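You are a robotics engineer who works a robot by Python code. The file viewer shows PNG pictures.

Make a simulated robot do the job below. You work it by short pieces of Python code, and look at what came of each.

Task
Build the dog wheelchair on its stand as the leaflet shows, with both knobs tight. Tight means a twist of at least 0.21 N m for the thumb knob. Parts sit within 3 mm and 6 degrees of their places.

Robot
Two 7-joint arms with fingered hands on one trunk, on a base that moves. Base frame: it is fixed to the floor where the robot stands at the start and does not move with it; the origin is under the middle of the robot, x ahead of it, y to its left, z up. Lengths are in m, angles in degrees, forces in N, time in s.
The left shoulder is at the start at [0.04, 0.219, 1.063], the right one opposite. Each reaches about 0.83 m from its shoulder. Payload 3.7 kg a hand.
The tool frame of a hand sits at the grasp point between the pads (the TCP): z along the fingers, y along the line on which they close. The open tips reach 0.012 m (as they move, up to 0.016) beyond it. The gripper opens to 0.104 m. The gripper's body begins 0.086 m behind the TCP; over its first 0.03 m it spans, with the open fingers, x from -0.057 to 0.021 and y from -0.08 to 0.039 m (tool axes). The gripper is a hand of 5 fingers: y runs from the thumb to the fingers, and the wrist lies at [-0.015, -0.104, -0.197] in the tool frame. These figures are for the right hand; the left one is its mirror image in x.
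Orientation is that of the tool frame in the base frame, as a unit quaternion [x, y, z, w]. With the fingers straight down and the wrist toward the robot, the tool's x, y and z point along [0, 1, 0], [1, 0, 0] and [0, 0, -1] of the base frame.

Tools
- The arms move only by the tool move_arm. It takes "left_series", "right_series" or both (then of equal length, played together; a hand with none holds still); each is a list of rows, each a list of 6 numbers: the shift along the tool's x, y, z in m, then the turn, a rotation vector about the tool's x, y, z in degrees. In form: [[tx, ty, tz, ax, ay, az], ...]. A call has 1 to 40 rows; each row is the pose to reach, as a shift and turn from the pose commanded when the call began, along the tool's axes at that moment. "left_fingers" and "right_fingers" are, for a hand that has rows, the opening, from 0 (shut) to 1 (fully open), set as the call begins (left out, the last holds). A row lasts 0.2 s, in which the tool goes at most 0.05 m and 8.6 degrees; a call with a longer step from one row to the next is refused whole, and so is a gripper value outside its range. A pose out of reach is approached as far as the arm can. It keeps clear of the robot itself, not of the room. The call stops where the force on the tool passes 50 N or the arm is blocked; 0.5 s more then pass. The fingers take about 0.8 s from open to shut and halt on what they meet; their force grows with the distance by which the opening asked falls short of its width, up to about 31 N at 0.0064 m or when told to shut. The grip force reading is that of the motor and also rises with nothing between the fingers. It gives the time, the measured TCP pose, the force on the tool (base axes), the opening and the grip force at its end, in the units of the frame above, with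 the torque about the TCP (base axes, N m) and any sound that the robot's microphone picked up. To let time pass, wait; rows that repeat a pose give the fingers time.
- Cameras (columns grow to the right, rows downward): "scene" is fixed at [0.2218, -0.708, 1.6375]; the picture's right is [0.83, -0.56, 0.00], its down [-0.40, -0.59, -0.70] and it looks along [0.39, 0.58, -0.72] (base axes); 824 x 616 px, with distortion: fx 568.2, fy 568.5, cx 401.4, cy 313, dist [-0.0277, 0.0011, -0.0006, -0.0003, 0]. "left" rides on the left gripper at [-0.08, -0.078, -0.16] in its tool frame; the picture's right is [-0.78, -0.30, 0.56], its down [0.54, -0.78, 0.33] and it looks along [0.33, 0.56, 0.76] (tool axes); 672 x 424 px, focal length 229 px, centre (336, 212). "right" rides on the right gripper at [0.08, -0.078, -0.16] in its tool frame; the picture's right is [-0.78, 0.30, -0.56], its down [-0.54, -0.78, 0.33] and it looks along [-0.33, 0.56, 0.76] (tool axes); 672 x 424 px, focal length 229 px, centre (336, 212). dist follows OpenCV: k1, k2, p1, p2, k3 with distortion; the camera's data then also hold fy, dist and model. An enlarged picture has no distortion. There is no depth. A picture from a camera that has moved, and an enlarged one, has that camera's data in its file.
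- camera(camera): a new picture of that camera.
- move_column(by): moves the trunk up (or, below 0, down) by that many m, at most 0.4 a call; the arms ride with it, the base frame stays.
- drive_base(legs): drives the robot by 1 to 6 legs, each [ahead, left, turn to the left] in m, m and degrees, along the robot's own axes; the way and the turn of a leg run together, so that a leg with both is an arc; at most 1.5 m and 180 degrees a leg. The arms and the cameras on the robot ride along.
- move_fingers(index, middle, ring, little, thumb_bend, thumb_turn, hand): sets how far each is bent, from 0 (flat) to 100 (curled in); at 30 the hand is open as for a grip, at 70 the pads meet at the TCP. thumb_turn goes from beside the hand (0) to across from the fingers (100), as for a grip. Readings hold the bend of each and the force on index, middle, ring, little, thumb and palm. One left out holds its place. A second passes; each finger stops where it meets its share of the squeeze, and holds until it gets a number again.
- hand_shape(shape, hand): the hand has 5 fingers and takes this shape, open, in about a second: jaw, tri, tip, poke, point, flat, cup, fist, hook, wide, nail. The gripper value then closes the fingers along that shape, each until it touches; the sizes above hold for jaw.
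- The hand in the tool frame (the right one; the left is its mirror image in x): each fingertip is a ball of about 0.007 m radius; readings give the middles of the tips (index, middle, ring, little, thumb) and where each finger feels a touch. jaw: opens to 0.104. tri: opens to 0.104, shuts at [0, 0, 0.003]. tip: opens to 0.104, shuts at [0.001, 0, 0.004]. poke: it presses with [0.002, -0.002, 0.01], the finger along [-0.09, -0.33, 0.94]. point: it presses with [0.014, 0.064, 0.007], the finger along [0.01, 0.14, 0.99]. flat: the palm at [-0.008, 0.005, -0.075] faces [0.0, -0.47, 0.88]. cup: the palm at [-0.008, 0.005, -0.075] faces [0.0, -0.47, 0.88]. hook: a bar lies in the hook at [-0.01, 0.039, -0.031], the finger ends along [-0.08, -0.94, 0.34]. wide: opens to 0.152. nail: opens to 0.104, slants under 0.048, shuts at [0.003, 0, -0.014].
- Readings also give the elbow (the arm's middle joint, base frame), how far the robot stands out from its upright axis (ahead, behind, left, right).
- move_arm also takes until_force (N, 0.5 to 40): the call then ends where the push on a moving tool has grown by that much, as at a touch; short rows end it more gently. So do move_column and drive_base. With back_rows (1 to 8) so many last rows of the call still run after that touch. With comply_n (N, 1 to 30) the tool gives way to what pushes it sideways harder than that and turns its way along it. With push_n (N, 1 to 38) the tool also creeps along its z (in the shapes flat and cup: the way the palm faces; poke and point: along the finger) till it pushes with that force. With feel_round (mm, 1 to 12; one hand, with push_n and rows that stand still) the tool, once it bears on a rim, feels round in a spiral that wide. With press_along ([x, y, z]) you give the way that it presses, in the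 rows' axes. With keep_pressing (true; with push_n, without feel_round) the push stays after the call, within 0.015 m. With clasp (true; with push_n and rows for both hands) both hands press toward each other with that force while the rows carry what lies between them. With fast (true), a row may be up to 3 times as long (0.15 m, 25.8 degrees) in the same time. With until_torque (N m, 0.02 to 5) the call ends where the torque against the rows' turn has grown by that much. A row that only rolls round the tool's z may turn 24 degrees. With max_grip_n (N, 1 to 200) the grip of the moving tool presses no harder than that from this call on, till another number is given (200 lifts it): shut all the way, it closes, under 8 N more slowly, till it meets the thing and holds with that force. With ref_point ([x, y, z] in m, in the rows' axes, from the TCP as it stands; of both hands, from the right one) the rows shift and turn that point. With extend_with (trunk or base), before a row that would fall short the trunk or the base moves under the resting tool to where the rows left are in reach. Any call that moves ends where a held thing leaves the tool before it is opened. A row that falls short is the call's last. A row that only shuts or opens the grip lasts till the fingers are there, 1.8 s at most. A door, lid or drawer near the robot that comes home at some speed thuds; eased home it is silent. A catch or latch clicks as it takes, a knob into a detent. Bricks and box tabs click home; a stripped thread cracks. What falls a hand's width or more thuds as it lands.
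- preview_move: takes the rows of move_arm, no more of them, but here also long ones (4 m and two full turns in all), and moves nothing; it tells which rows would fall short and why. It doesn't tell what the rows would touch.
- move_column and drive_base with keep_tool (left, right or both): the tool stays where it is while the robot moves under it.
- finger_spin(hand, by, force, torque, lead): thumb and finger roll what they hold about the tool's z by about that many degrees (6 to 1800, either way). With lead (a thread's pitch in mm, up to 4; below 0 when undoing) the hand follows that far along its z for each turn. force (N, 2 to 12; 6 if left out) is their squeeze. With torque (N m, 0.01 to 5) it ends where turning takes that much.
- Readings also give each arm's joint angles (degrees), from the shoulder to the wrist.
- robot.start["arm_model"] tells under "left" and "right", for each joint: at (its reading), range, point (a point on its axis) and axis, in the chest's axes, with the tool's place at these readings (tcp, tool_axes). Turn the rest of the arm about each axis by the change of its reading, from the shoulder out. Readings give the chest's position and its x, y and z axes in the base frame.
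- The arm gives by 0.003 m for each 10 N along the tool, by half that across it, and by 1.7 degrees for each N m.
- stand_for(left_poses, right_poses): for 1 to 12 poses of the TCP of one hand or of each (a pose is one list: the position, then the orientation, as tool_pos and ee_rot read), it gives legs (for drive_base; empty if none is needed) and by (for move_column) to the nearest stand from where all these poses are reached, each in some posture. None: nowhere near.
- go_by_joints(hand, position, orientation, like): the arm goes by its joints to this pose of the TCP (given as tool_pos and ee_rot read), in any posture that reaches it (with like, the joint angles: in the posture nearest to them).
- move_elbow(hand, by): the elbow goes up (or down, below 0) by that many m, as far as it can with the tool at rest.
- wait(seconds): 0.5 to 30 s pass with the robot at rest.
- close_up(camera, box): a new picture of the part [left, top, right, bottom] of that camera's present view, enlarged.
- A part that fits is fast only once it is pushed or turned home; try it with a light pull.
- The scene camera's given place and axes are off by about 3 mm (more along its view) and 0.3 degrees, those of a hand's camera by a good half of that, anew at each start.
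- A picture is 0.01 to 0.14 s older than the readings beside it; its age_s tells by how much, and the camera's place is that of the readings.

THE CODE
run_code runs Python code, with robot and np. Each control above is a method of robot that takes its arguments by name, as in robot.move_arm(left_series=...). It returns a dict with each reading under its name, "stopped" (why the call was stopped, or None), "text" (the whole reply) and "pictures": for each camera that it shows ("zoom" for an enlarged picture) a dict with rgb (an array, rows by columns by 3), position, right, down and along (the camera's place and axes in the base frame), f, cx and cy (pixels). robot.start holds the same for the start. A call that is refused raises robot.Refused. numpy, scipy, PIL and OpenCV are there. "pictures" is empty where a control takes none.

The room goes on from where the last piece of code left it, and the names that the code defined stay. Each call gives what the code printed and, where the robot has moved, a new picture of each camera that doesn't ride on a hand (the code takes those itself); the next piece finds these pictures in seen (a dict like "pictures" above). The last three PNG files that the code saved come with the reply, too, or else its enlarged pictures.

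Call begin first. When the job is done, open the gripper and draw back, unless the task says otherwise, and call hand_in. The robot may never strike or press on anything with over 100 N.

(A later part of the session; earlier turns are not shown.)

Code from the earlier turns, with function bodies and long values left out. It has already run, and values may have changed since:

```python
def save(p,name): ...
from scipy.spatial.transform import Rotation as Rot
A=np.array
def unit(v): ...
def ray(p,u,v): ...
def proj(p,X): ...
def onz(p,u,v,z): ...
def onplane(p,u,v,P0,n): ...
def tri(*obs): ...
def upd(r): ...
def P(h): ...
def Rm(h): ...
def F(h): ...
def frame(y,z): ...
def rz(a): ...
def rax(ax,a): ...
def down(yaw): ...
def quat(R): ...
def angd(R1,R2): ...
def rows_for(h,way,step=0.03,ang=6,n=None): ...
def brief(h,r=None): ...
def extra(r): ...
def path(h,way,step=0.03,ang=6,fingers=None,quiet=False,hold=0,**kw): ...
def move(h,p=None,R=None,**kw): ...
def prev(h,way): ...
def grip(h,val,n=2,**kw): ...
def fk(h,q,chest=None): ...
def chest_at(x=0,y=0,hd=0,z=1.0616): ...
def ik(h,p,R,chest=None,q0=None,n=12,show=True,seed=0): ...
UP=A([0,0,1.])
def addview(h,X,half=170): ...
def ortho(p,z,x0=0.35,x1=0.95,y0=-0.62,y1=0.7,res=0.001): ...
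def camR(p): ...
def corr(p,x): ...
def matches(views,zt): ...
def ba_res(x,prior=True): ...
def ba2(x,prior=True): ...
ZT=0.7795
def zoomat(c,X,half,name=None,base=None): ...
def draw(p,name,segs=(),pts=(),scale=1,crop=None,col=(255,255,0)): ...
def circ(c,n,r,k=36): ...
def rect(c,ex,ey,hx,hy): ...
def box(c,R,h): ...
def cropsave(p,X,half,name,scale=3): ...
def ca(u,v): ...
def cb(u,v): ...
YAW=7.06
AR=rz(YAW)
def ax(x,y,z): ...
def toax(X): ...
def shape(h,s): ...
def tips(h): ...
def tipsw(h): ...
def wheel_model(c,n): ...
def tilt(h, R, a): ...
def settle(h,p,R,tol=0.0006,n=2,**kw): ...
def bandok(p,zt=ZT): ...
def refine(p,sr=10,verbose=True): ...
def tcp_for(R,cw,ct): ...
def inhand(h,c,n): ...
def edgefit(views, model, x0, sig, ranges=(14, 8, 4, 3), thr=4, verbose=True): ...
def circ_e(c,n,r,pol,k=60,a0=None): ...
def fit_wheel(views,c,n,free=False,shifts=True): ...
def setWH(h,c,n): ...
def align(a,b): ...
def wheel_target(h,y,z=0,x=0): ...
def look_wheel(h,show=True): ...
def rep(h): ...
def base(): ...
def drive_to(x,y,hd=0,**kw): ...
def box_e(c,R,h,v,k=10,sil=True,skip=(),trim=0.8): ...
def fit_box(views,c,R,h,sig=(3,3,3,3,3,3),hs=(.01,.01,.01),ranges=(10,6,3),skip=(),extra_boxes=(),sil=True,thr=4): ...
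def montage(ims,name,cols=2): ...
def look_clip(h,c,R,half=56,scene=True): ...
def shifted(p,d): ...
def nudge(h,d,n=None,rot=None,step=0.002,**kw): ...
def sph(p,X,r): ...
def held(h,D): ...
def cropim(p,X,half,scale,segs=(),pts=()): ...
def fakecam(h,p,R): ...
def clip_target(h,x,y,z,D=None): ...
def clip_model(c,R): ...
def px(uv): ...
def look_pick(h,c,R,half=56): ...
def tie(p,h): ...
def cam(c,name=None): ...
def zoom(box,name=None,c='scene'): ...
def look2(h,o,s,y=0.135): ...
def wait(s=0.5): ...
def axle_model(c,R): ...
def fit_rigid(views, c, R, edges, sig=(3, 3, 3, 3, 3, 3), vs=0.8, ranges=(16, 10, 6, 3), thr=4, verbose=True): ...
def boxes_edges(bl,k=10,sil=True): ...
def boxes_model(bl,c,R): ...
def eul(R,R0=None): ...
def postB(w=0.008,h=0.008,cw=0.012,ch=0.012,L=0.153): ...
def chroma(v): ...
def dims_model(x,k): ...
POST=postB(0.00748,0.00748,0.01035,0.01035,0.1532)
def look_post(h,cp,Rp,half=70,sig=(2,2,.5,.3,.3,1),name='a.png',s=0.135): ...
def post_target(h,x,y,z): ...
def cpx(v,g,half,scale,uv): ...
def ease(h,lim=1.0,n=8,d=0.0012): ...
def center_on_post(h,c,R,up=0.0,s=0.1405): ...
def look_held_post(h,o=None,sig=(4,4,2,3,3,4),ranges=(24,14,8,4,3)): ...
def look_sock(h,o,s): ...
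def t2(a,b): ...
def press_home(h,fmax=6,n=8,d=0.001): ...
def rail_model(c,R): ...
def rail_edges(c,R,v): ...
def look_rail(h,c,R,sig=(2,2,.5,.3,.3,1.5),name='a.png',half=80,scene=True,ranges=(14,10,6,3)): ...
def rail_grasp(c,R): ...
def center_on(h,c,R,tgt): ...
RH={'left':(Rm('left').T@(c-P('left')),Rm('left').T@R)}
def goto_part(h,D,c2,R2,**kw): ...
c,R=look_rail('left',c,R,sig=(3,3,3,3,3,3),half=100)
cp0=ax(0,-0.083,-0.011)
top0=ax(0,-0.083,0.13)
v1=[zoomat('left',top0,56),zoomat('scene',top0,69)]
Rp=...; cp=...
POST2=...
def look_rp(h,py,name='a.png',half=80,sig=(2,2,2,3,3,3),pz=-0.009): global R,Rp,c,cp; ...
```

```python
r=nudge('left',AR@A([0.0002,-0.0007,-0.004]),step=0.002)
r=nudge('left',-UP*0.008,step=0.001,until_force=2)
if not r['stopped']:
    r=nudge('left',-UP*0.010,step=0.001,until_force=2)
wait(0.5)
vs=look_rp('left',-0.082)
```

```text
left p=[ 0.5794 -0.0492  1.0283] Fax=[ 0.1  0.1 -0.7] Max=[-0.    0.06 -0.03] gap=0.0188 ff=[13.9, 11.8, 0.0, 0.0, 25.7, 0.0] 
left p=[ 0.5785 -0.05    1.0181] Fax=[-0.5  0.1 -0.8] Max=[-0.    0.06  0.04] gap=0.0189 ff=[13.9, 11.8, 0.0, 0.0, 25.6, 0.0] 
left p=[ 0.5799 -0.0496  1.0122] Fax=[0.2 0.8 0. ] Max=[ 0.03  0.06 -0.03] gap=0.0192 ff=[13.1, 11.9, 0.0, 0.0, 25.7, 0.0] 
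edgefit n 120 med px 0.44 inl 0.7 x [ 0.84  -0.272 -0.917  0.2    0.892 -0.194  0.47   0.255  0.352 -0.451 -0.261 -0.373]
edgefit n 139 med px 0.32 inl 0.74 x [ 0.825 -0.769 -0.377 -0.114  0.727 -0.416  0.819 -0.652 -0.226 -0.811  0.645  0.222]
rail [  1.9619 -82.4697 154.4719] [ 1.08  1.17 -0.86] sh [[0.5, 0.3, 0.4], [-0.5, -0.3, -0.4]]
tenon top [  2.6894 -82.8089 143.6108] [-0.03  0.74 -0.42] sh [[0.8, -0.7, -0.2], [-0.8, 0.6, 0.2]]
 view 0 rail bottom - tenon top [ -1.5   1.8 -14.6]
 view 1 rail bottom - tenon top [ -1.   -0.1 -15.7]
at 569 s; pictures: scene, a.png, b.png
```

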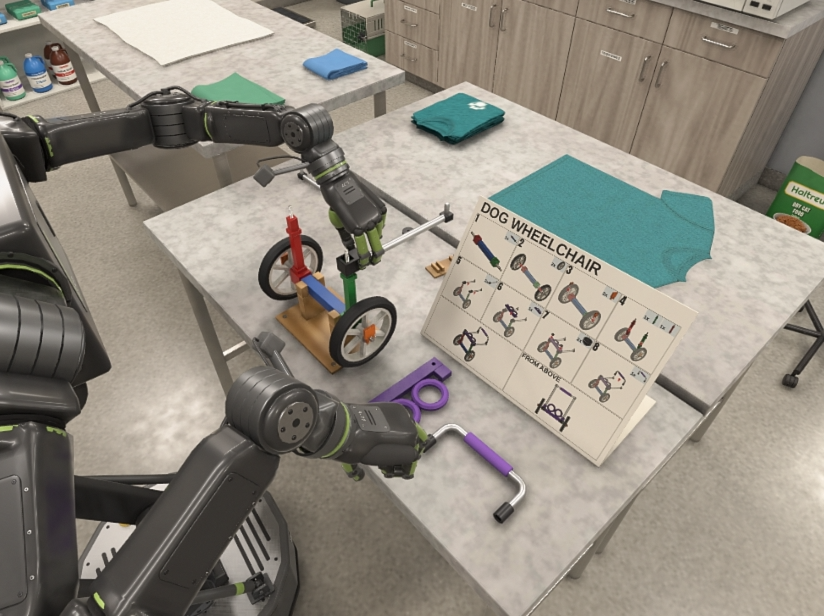

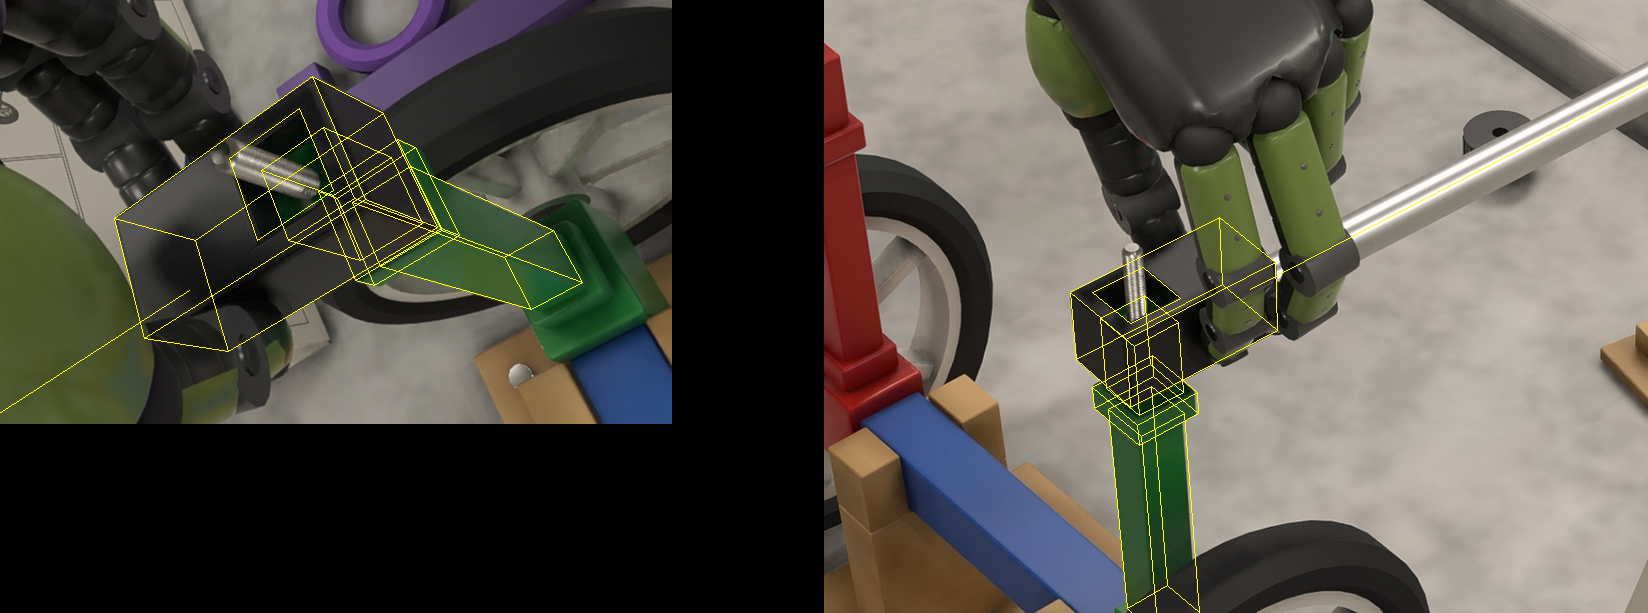

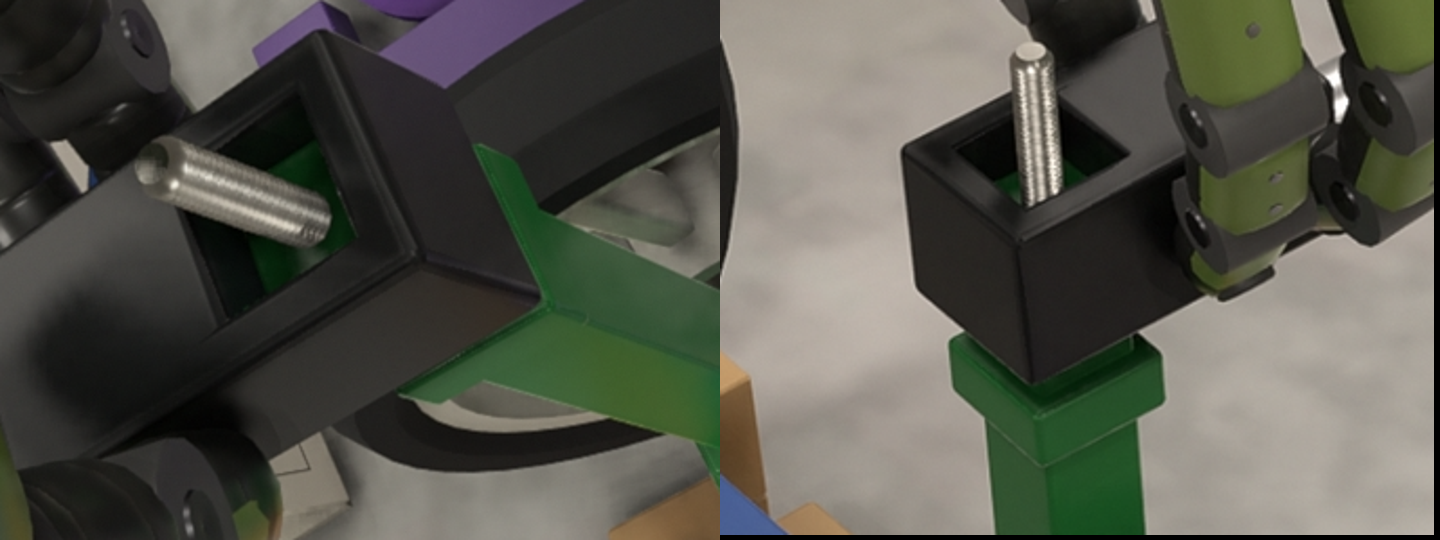

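```python
r=nudge('left',AR@A([-0.0015,0,-0.005]),step=0.001,until_force=2.5)
if not r['stopped']:
    r=nudge('left',-UP*0.007,step=0.001,until_force=2.5)
wait(0.5)
vs=look_rp('left',-0.082)
```

```text
left p=[ 0.5777 -0.0496  1.0054] Fax=[-0.7  0.3  0.4] Max=[-0.    0.08 -0.03] gap=0.0192 ff=[13.2, 11.8, 0.0, 0.0, 25.5, 0.0] 
left p=[ 0.5782 -0.0499  1.0029] Fax=[-0.7  1.   1. ] Max=[ 0.04  0.06 -0.04] gap=0.0192 ff=[13.1, 11.8, 0.0, 0.0, 25.9, 0.0] STOP stopped in row 6 (left hand): the force on the tool changed by as much as was asked; the c
edgefit n 116 med px 0.37 inl 0.85 x [-0.535 -0.183  0.033 -0.034  0.609 -0.466  0.395  0.233  0.412 -0.407 -0.238 -0.412]
edgefit n 133 med px 0.43 inl 0.66 x [ 0.195 -0.893  0.466 -0.174  0.164 -1.005  0.68  -0.165 -0.045 -0.678  0.157  0.05 ]
rail [  0.0867 -82.3641 146.0858] [ 1.11  1.66 -1.41] sh [[0.4, 0.2, 0.4], [-0.4, -0.2, -0.4]]
tenon top [  0.5799 -82.5066 144.4645] [-0.15  0.18 -1.01] sh [[0.7, -0.2, -0.0], [-0.7, 0.2, 0.0]]
 view 0 rail bottom - tenon top [ -1.5   1.1 -23.9]
 view 1 rail bottom - tenon top [ -1.    0.2 -24.8]
at 572 s; pictures: scene, a.png, b.png
```

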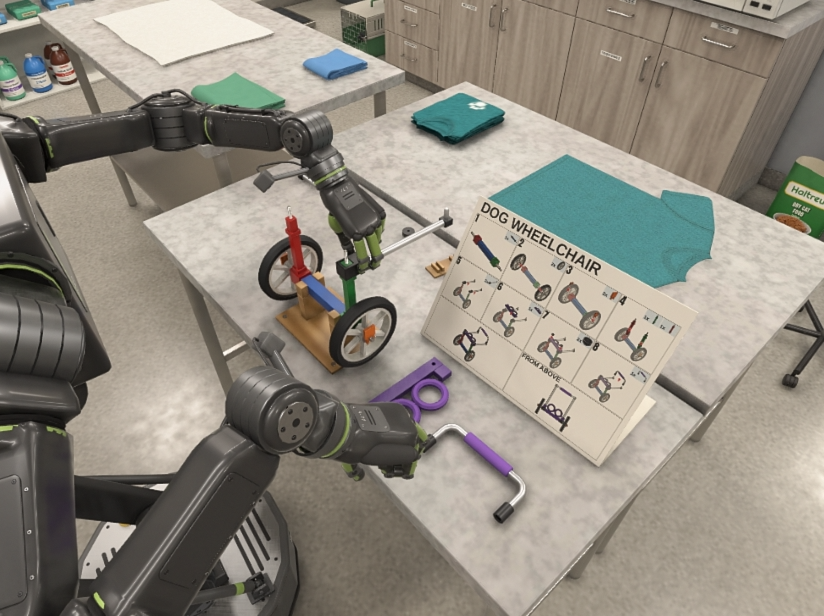

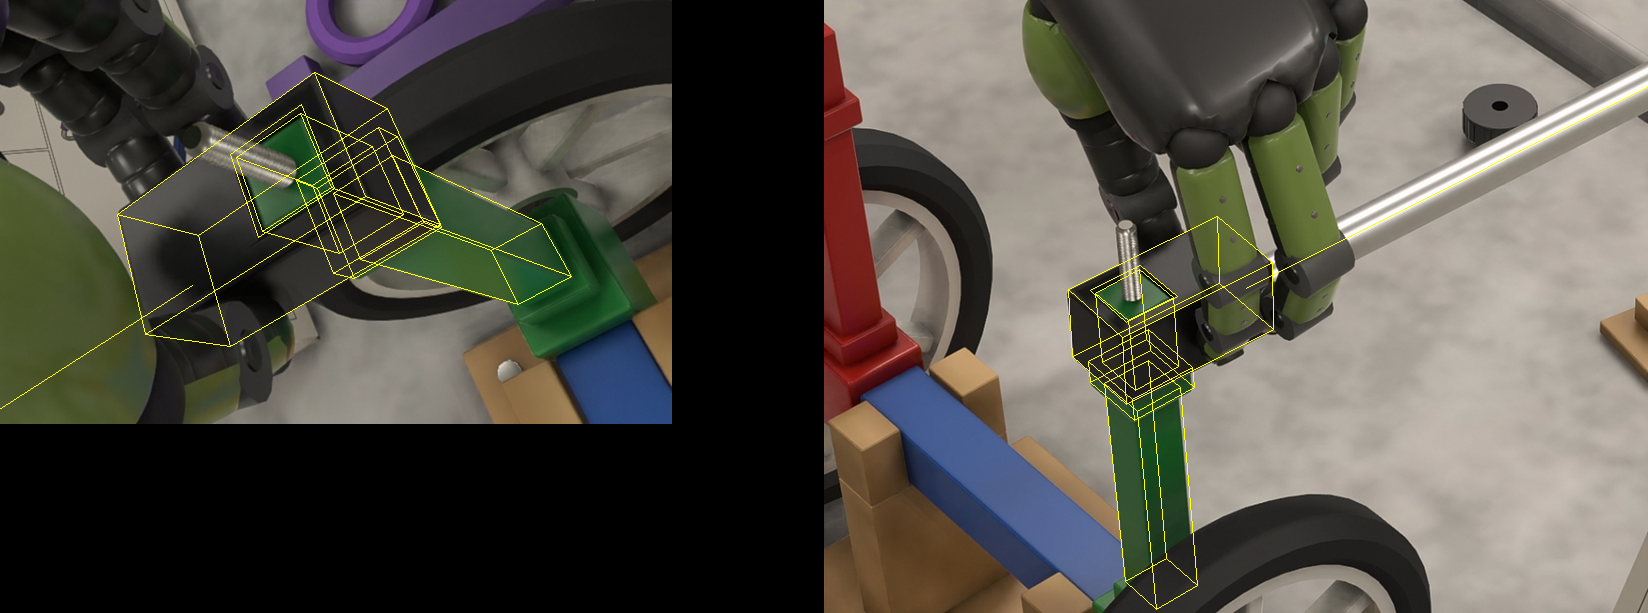

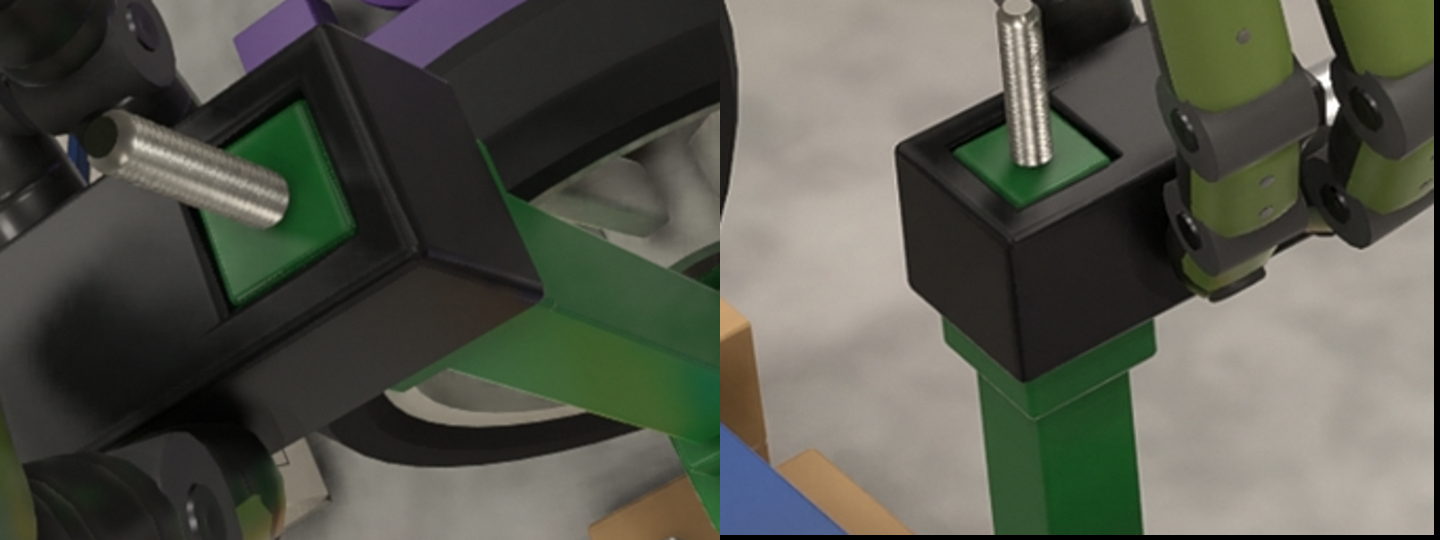

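```python
r=nudge('left',[0,0,0],rot=AR@A([-0.7,-1.2,0.4]),hold=1)
ok=press_home('left',fmax=4,n=5)
print(ok)
vs=look_rp('left',-0.082)
```

```text
left p=[ 0.5778 -0.0496  1.0033] Fax=[-0.5  1.6  0.5] Max=[-0.    0.05 -0.04] gap=0.0193 ff=[13.3, 11.9, 0.0, 0.0, 25.8, 0.0] 
left p=[ 0.578  -0.0499  1.0029] Fax=[-0.6  2.2  2.2] Max=[ 0.07  0.07 -0.04] gap=0.0193 ff=[13.1, 11.7, 0.0, 0.0, 26.1, 0.0] 
left p=[ 0.5782 -0.0502  1.0026] Fax=[0.4 0.8 3.4] Max=[0.06 0.08 0.01] gap=0.0189 ff=[12.8, 12.3, 0.1, 0.1, 26.4, 0.0] 
left p=[ 0.5784 -0.0504  1.0026] Fax=[-0.1  1.6  5.5] Max=[0.04 0.11 0.01] gap=0.0188 ff=[12.9, 12.0, 0.0, 0.0, 26.6, 0.0] 
False
edgefit n 115 med px 0.45 inl 0.77 x [-0.027  0.913  0.437  0.747  1.318 -1.141  0.288 -0.141  0.109 -0.289  0.162 -0.099]
edgefit n 129 med px 0.45 inl 0.7 x [ 0.342 -0.548  0.28   0.166 -0.046  0.016  0.564 -0.202 -0.084 -0.561  0.197  0.087]
rail [ -0.1836 -82.9507 145.7094] [ 1.54  1.73 -1.98] sh [[0.3, -0.1, 0.1], [-0.3, 0.2, -0.1]]
tenon top [  0.0941 -83.0105 144.2797] [ 0.16 -0.07  0.02] sh [[0.6, -0.2, -0.1], [-0.6, 0.2, 0.1]]
 view 0 rail bottom - tenon top [ -1.3   0.9 -24.4]
 view 1 rail bottom - tenon top [ -0.8   0.7 -24.7]
at 577 s; pictures: scene, a.png, b.png
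```

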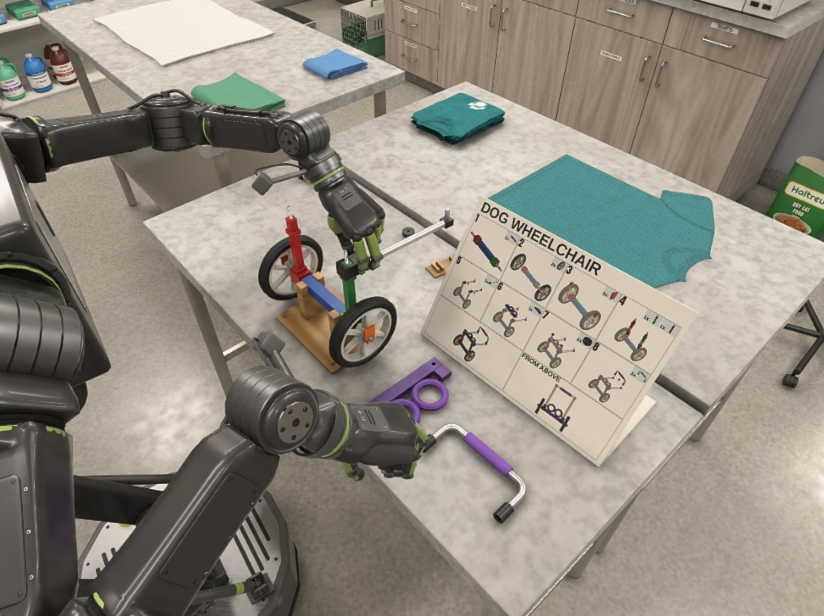

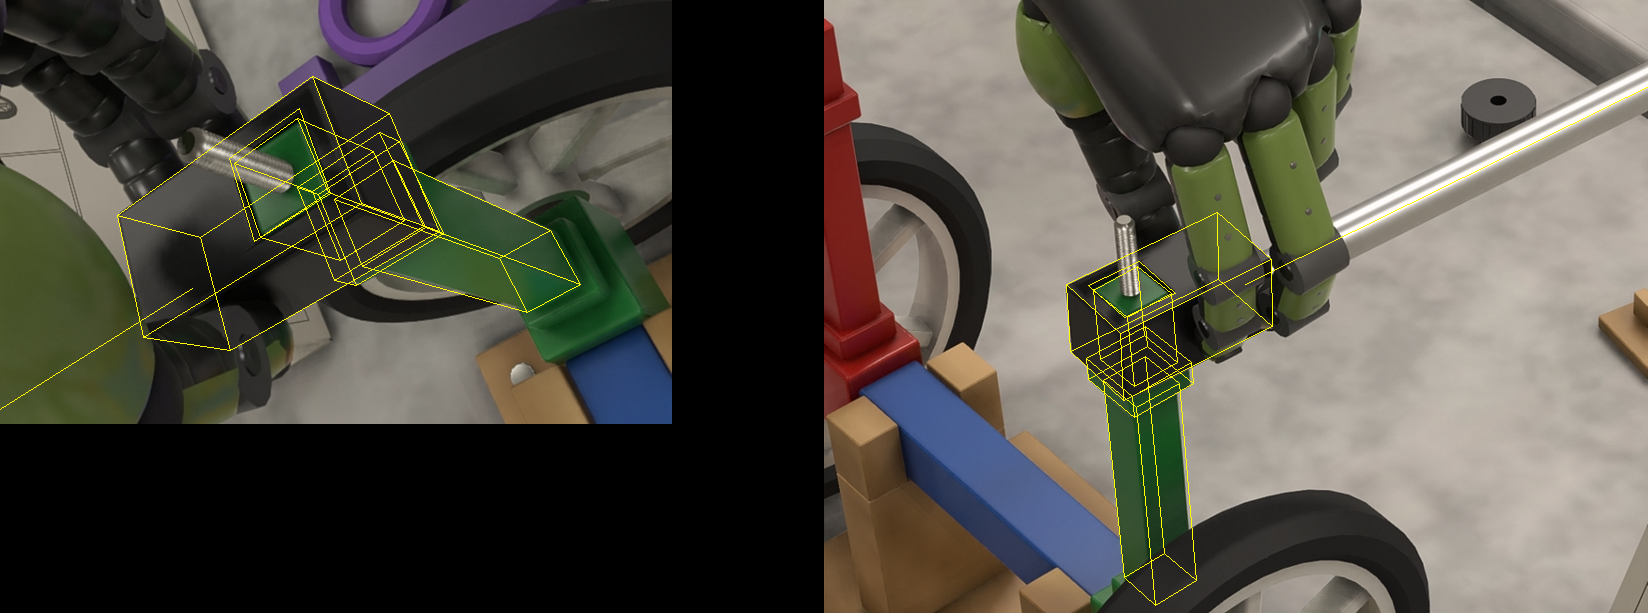

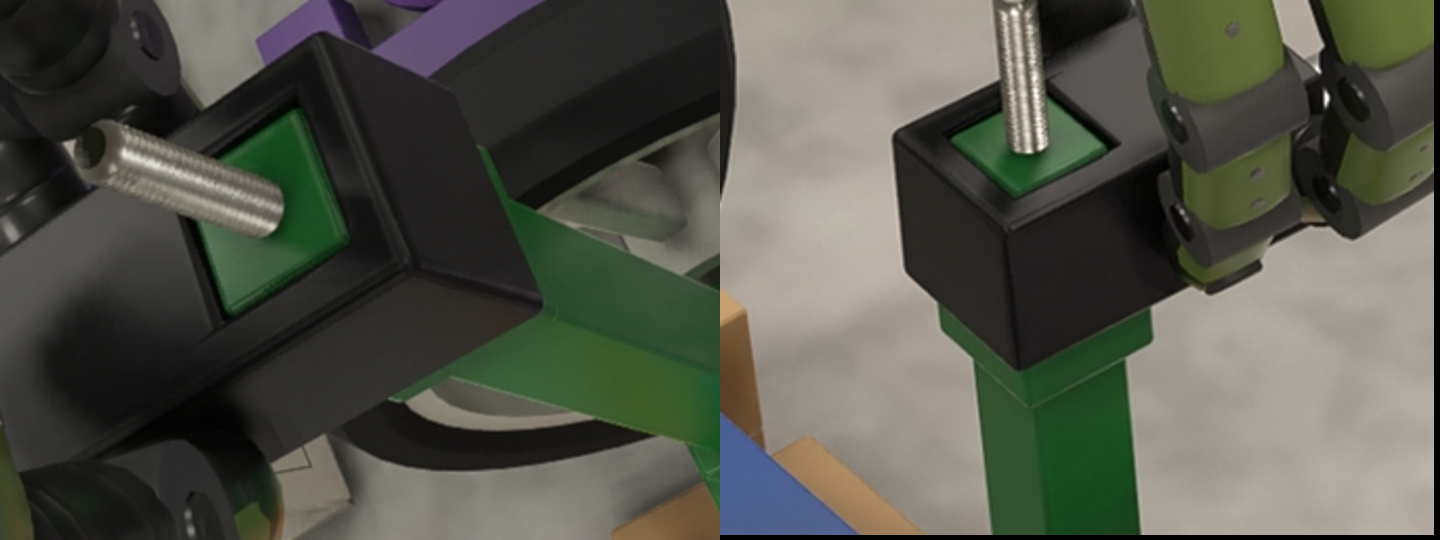

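```python
def turn_about(h,pt,rv,d=(0,0,0),**kw):
    dR=Rot.from_rotvec(np.radians(rv)).as_matrix()
    return nudge(h,pt+dR@(P(h)-pt)-P(h)+A(d),rot=rv,**kw)
r=nudge('left',AR@A([0,0.0005,0.0015]),hold=1)
r=turn_about('left',c-UP*0.013,AR@A([-1.2,-2.2,1.5]),n=4,hold=2)
wait(0.5)
vs=look_rp('left',-0.082)
```

```text
left p=[ 0.5772 -0.0517  1.0024] Fax=[1.4 0.9 2.9] Max=[0.09 0.08 0.01] gap=0.0185 ff=[12.6, 12.0, 0.1, 0.0, 26.0, 0.0] 
left p=[ 0.5771 -0.0494  1.0028] Fax=[0.  0.2 2.1] Max=[ 0.1   0.05 -0.1 ] gap=0.0186 ff=[12.9, 12.3, 0.0, 0.1, 25.1, 0.1] 
edgefit n 120 med px 0.47 inl 0.78 x [ 0.424 -0.87  -0.141  0.475  0.962 -0.344  0.107  0.05   0.085 -0.098 -0.07  -0.089]
edgefit n 122 med px 0.38 inl 0.8 x [ 0.352 -0.528 -0.047  0.027 -0.017  1.847  0.451 -0.276 -0.232 -0.447  0.27   0.231]
rail [ -0.9198 -82.2249 145.6803] [ 0.8   0.35 -0.76] sh [[0.1, 0.0, 0.1], [-0.1, -0.1, -0.1]]
tenon top [  0.2322 -82.6341 143.953 ] [ 0.02 -0.02  1.85] sh [[0.5, -0.3, -0.2], [-0.4, 0.3, 0.2]]
 view 0 rail bottom - tenon top [ -1.6   1.1 -24. ]
 view 1 rail bottom - tenon top [ -1.    0.4 -24.6]
at 579 s; pictures: scene, a.png, b.png
```

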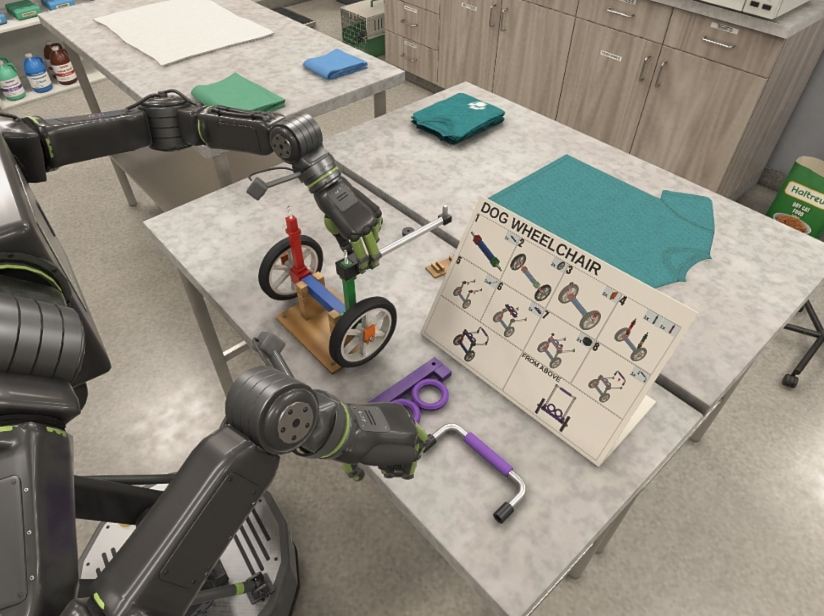

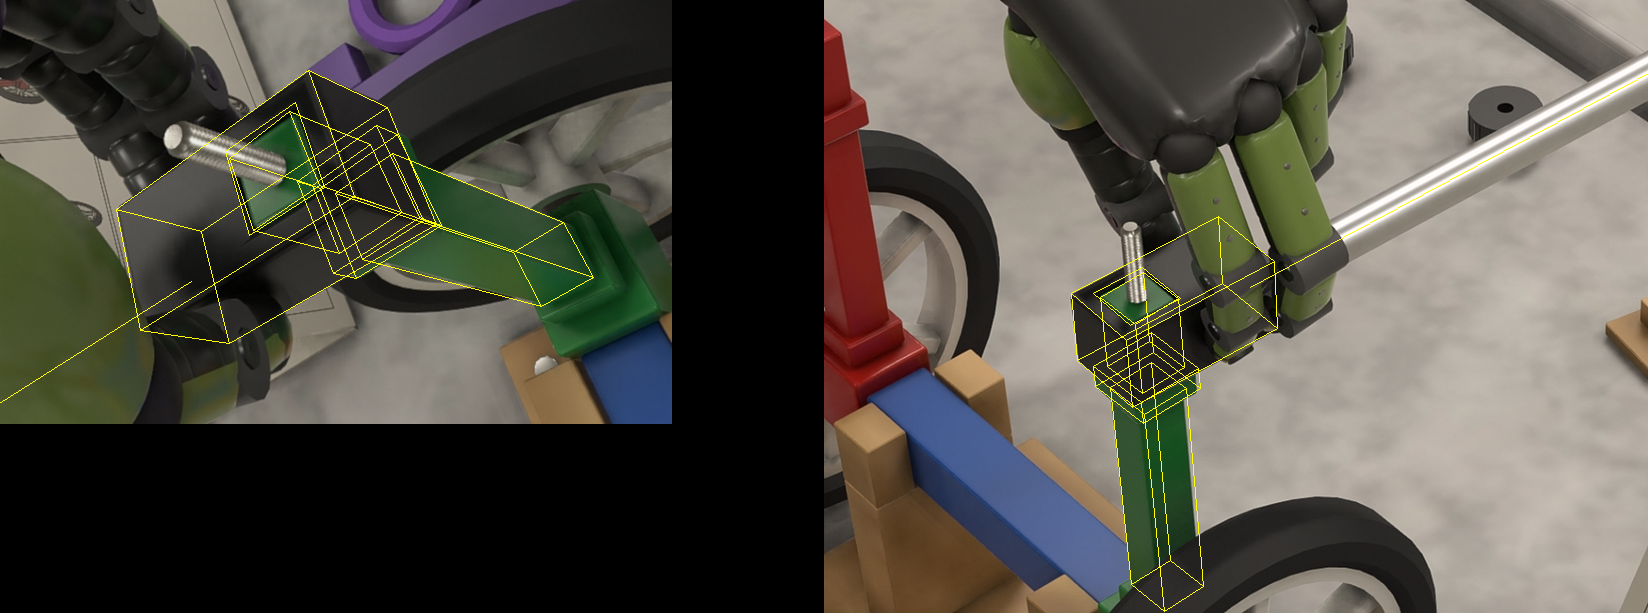

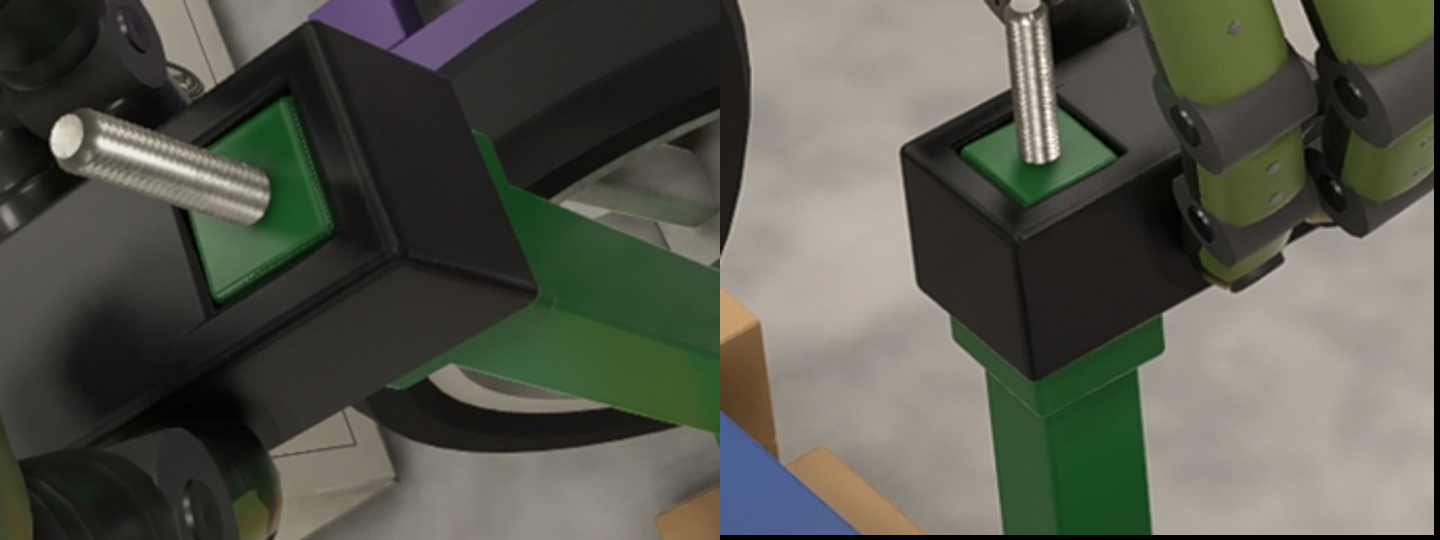

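```python
ok=press_home('left',fmax=6,n=5)
print(ok, F('left'))
vs=look_rp('left',-0.082)
```

```text
left p=[ 0.5776 -0.0492  1.0026] Fax=[-0.1  0.5  4.9] Max=[ 0.11  0.11 -0.03] gap=0.0184 ff=[12.4, 12.7, 0.0, 0.0, 24.8, 0.1] 
left p=[ 0.5775 -0.0495  1.0024] Fax=[0.6 0.2 6.9] Max=[ 0.1   0.09 -0.08] gap=0.0183 ff=[12.4, 12.7, 0.0, 0.0, 25.5, 0.0] 
False [1.2 0.8 6.1]
edgefit n 118 med px 0.54 inl 0.73 x [-0.07  -0.884  0.521  0.245  0.902 -0.003  0.405  0.004  0.172 -0.407 -0.024 -0.16 ]
edgefit n 125 med px 0.49 inl 0.7 x [ 0.525 -0.84   0.401  0.072 -0.038  1.773  0.813 -0.304 -0.089 -0.807  0.295  0.093]
rail [ -0.5411 -82.6629 146.1338] [ 1.    1.03 -0.82] sh [[0.4, 0.0, 0.2], [-0.4, -0.0, -0.2]]
tenon top [  0.2969 -83.0792 144.4005] [ 0.07 -0.05  1.77] sh [[0.8, -0.3, -0.1], [-0.8, 0.3, 0.1]]
 view 0 rail bottom - tenon top [ -1.7   1.2 -24. ]
 view 1 rail bottom - tenon top [ -0.9   0.5 -24.5]
at 583 s; pictures: scene, a.png, b.png
```

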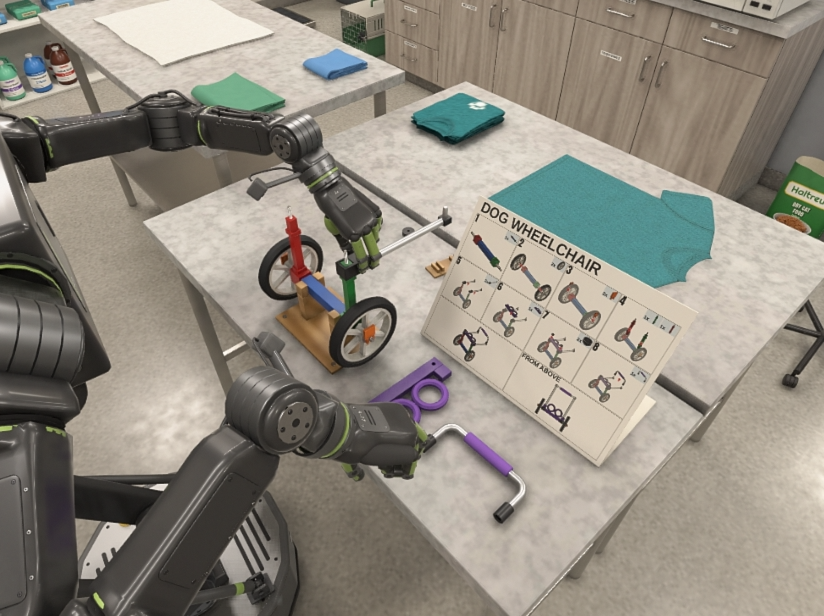

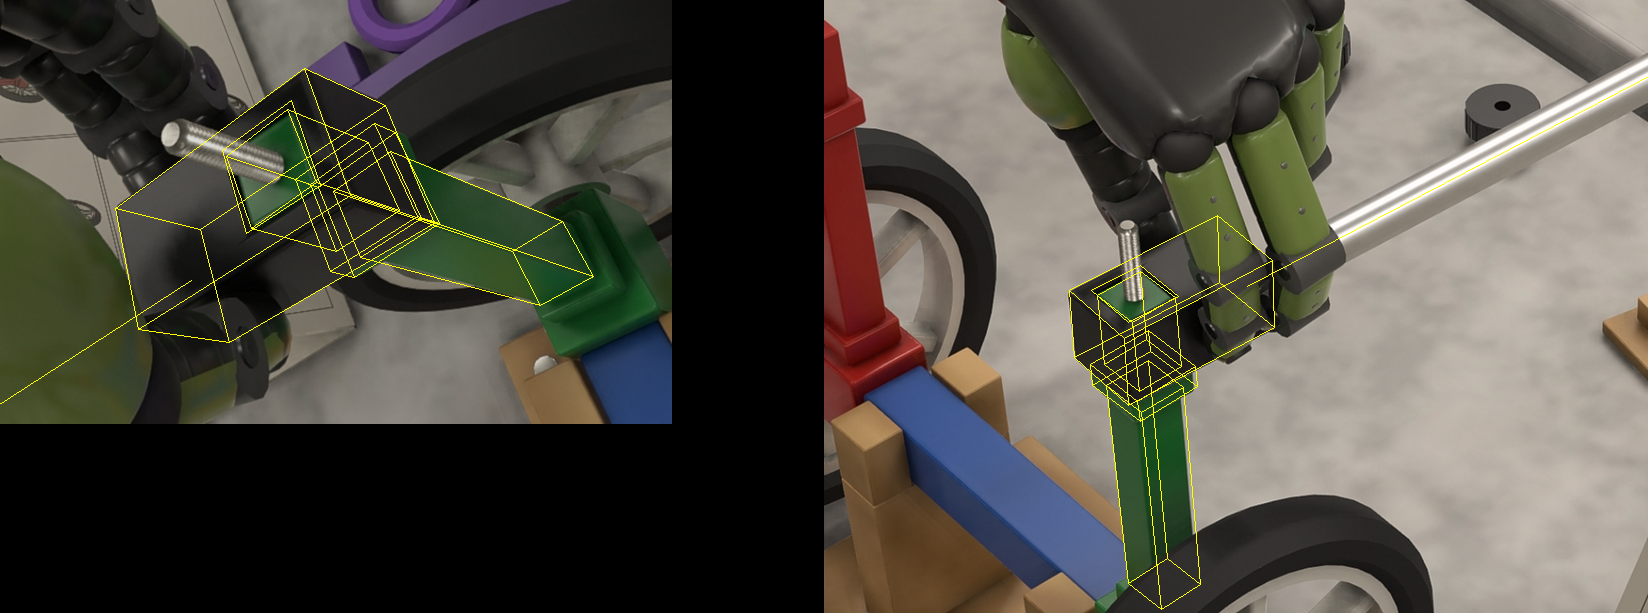

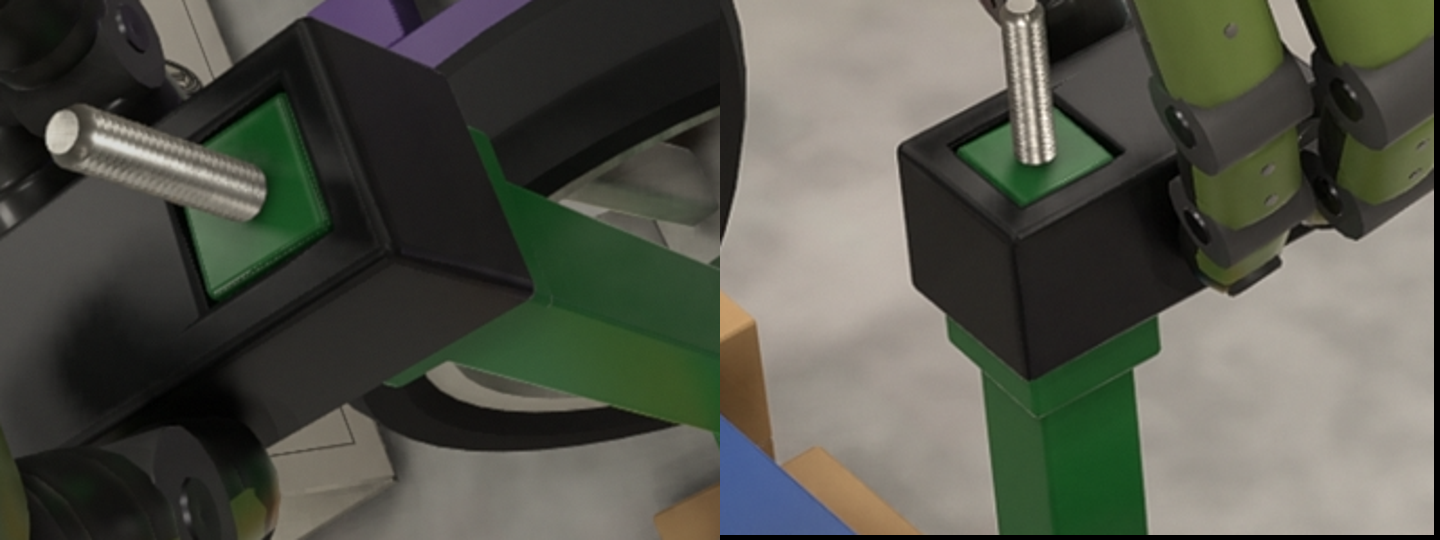

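```python
for i in range(5):
    r=nudge('left',UP*0.0008,hold=1)
    if F('left')[2]<1.2: break
r=grip('left',0.28,3)
wait(0.7)
def look_railpost(py,name='a.png',cams=('left','scene'),half=80):
    c0=ax(0,py,0.1455); m=c0+AR@A([0.005,0,-0.02]); vs=[zoomat(k,m,half if k!='scene' else 69) for k in cams]
    c2,R2,sh=fit_rigid(vs,c0,AR,rail_edges,sig=(3,3,3,3,3,3),ranges=(14,10,6,3),vs=0.3)
    cp,Rp,shp=fit_rigid([chroma(v) for v in vs],ax(0,py,-0.009),AR,boxes_edges(POST2,k=14),sig=(3,3,3,1,1,1),ranges=(14,10,6,3),vs=0.3,thr=2)
    print('rail',toax(c2)*1000,eul(R2)); print('tenon top',toax(cp+Rp@A([0,0,0.153]))*1000,eul(Rp))
    montage([cropim(v,m,200 if k==0 else 170,1.8 if k==0 else 2.1) for k,v in enumerate(vs)],name)
    return c2,R2
cg,Rg=look_railpost(-0.0825)
```

```text
left p=[ 0.5776 -0.0495  1.0025] Fax=[0.4 1.3 5. ] Max=[ 0.13  0.12 -0.04] gap=0.0183 ff=[12.1, 12.5, 0.1, 0.1, 25.7, 0.1] 
left p=[ 0.5773 -0.0494  1.0027] Fax=[1.8 0.2 3.3] Max=[ 0.13  0.1  -0.09] gap=0.0183 ff=[12.2, 12.5, 0.0, 0.1, 25.0, 0.0] 
left p=[ 0.5773 -0.0494  1.0027] Fax=[1.  0.2 3. ] Max=[ 0.17  0.07 -0.07] gap=0.0183 ff=[12.2, 12.5, 0.1, 0.1, 25.1, 0.1] 
left p=[ 0.5776 -0.0494  1.0029] Fax=[0.4 0.3 0.9] Max=[ 0.16  0.05 -0.09] gap=0.0182 ff=[11.9, 12.1, 0.0, 0.0, 25.0, 0.0] 
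left t=586.4 p=[ 0.5776 -0.0498  1.0025] F=[0.8 0.3 0.1] M=[-0.01  0.01 -0.02] gap=0.0277 grip=0.1 j=[ 76.  18. -75.  87.  79. -58. -18.]
   >> left joints allow a turn about the tool's z of: [90.0, -180.0]
edgefit n 123 med px 0.47 inl 0.73 x [-0.048 -0.488  0.544  1.223  1.819 -1.295  0.421 -0.146  0.045 -0.422  0.141 -0.039]
edgefit n 118 med px 0.53 inl 0.75 x [ 0.196 -0.393  0.495  0.042  0.112  1.82   0.69  -0.189 -0.026 -0.688  0.186  0.031]
rail [ -0.1076 -82.9789 146.044 ] [ 1.42  1.67 -1.27]
tenon top [  0.4317 -83.0591 144.4951] [0.06 0.11 1.82]
at 587 s; pictures: scene, a.png
```

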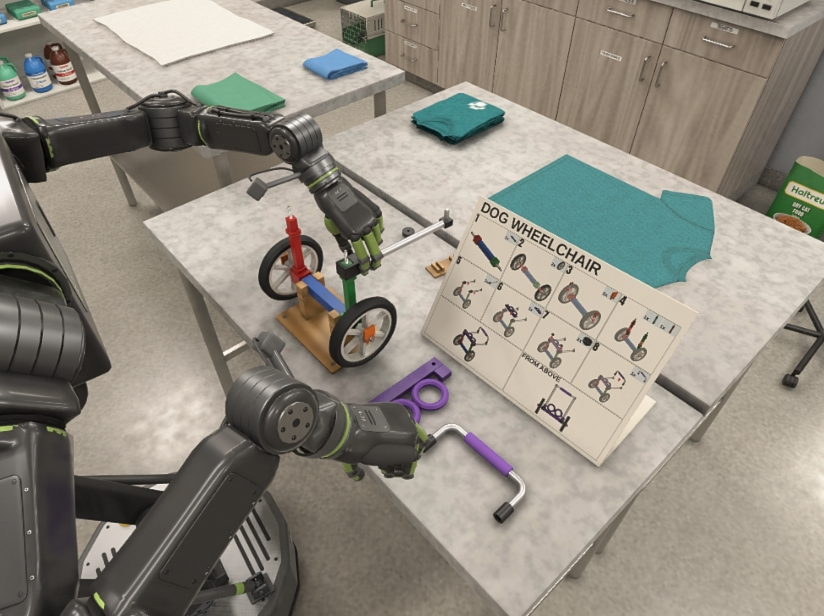

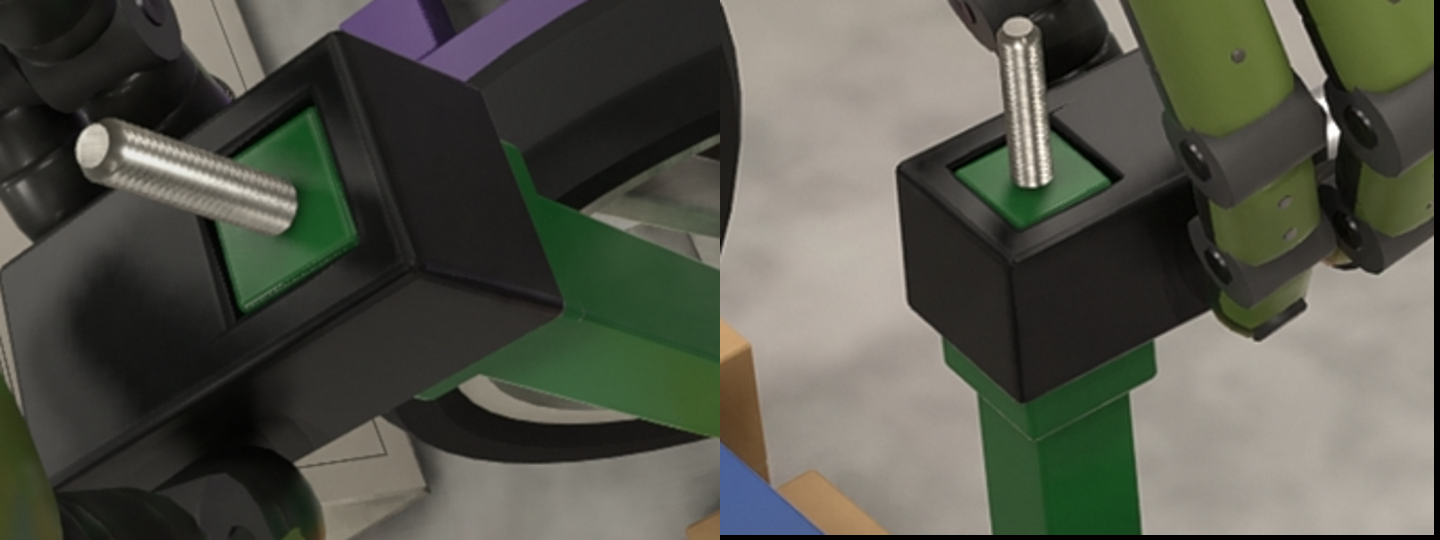

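```python
r=grip('left',0.47,2)
r=nudge('left',UP*0.10,step=0.01)
cf=A([0.795,0.355,ZT+0.026]); Rf=rz(YAW+90+3)
pg,Rgp=rail_grasp(cf,Rf); print(pg,Rgp)
for b,z in [((0.12,0.2),1.055),((0.18,0.2),1.055),((0.18,0.15),1.1),((0.2,0.1),1.1)]:
    print(b,z); ik('left',pg,Rgp,chest_at(b[0],b[1],0,z),n=6)
v=zoomat('scene',ax(0.12,-0.083,0.13),90,'a.png')
```

```text
left t=588.1 p=[ 0.5775 -0.0499  1.0026] F=[ 0.  -0.3  0.3] M=[0.01 0.02 0.02] gap=0.047 grip=0.1 j=[ 76.  18. -75.  87.  79. -58. -18.]
   >> left joints allow a turn about the tool's z of: [90.0, -180.0]
left p=[ 0.5771 -0.0508  1.1033] Fax=[-0.2  0.1  0.5] Max=[0.02 0.01 0.  ] gap=0.0468 ff=[0.0, 0.1, 0.0, 0.0, 0.0, 0.0] 
[0.7906 0.3796 0.798 ] [[-0.1747  0.9846  0.    ]
 [ 0.9846  0.1747  0.    ]
 [ 0.      0.     -1.    ]]
(0.12, 0.2) 1.055
  q [ 75.  27. -75.  67.  46. -69.  53.] margin 46 elbow [0.44 0.54 0.99] wrist [0.69 0.38 1.  ]
  q [ 100.   23. -122.   67.   74.  -48.   67.] margin 25 elbow [0.45 0.53 1.1 ] wrist [0.69 0.38 1.  ]
(0.18, 0.2) 1.055
  q [ 72.  35. -74.  87.  43. -76.  62.] margin 39 elbow [0.48 0.58 0.98] wrist [0.69 0.38 1.  ]
  q [ 108.   28. -131.   87.   67.  -47.   84.] margin 16 elbow [0.5  0.55 1.14] wrist [0.69 0.38 1.  ]
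(0.18, 0.15) 1.1
  q [ 66.  40. -73.  85.  41. -68.  58.] margin 47 elbow [0.45 0.56 1.  ] wrist [0.69 0.38 1.  ]
(0.2, 0.1) 1.1
  q [ 63.  48. -70.  89.  43. -66.  55.] margin 49 elbow [0.44 0.54 1.01] wrist [0.69 0.38 1.  ]
  q [109. -20. 143.  89. -61. -28. -84.] margin 3 elbow [0.53 0.22 1.19] wrist [0.69 0.38 1.  ]
at 591 s; pictures: scene, a.png
```

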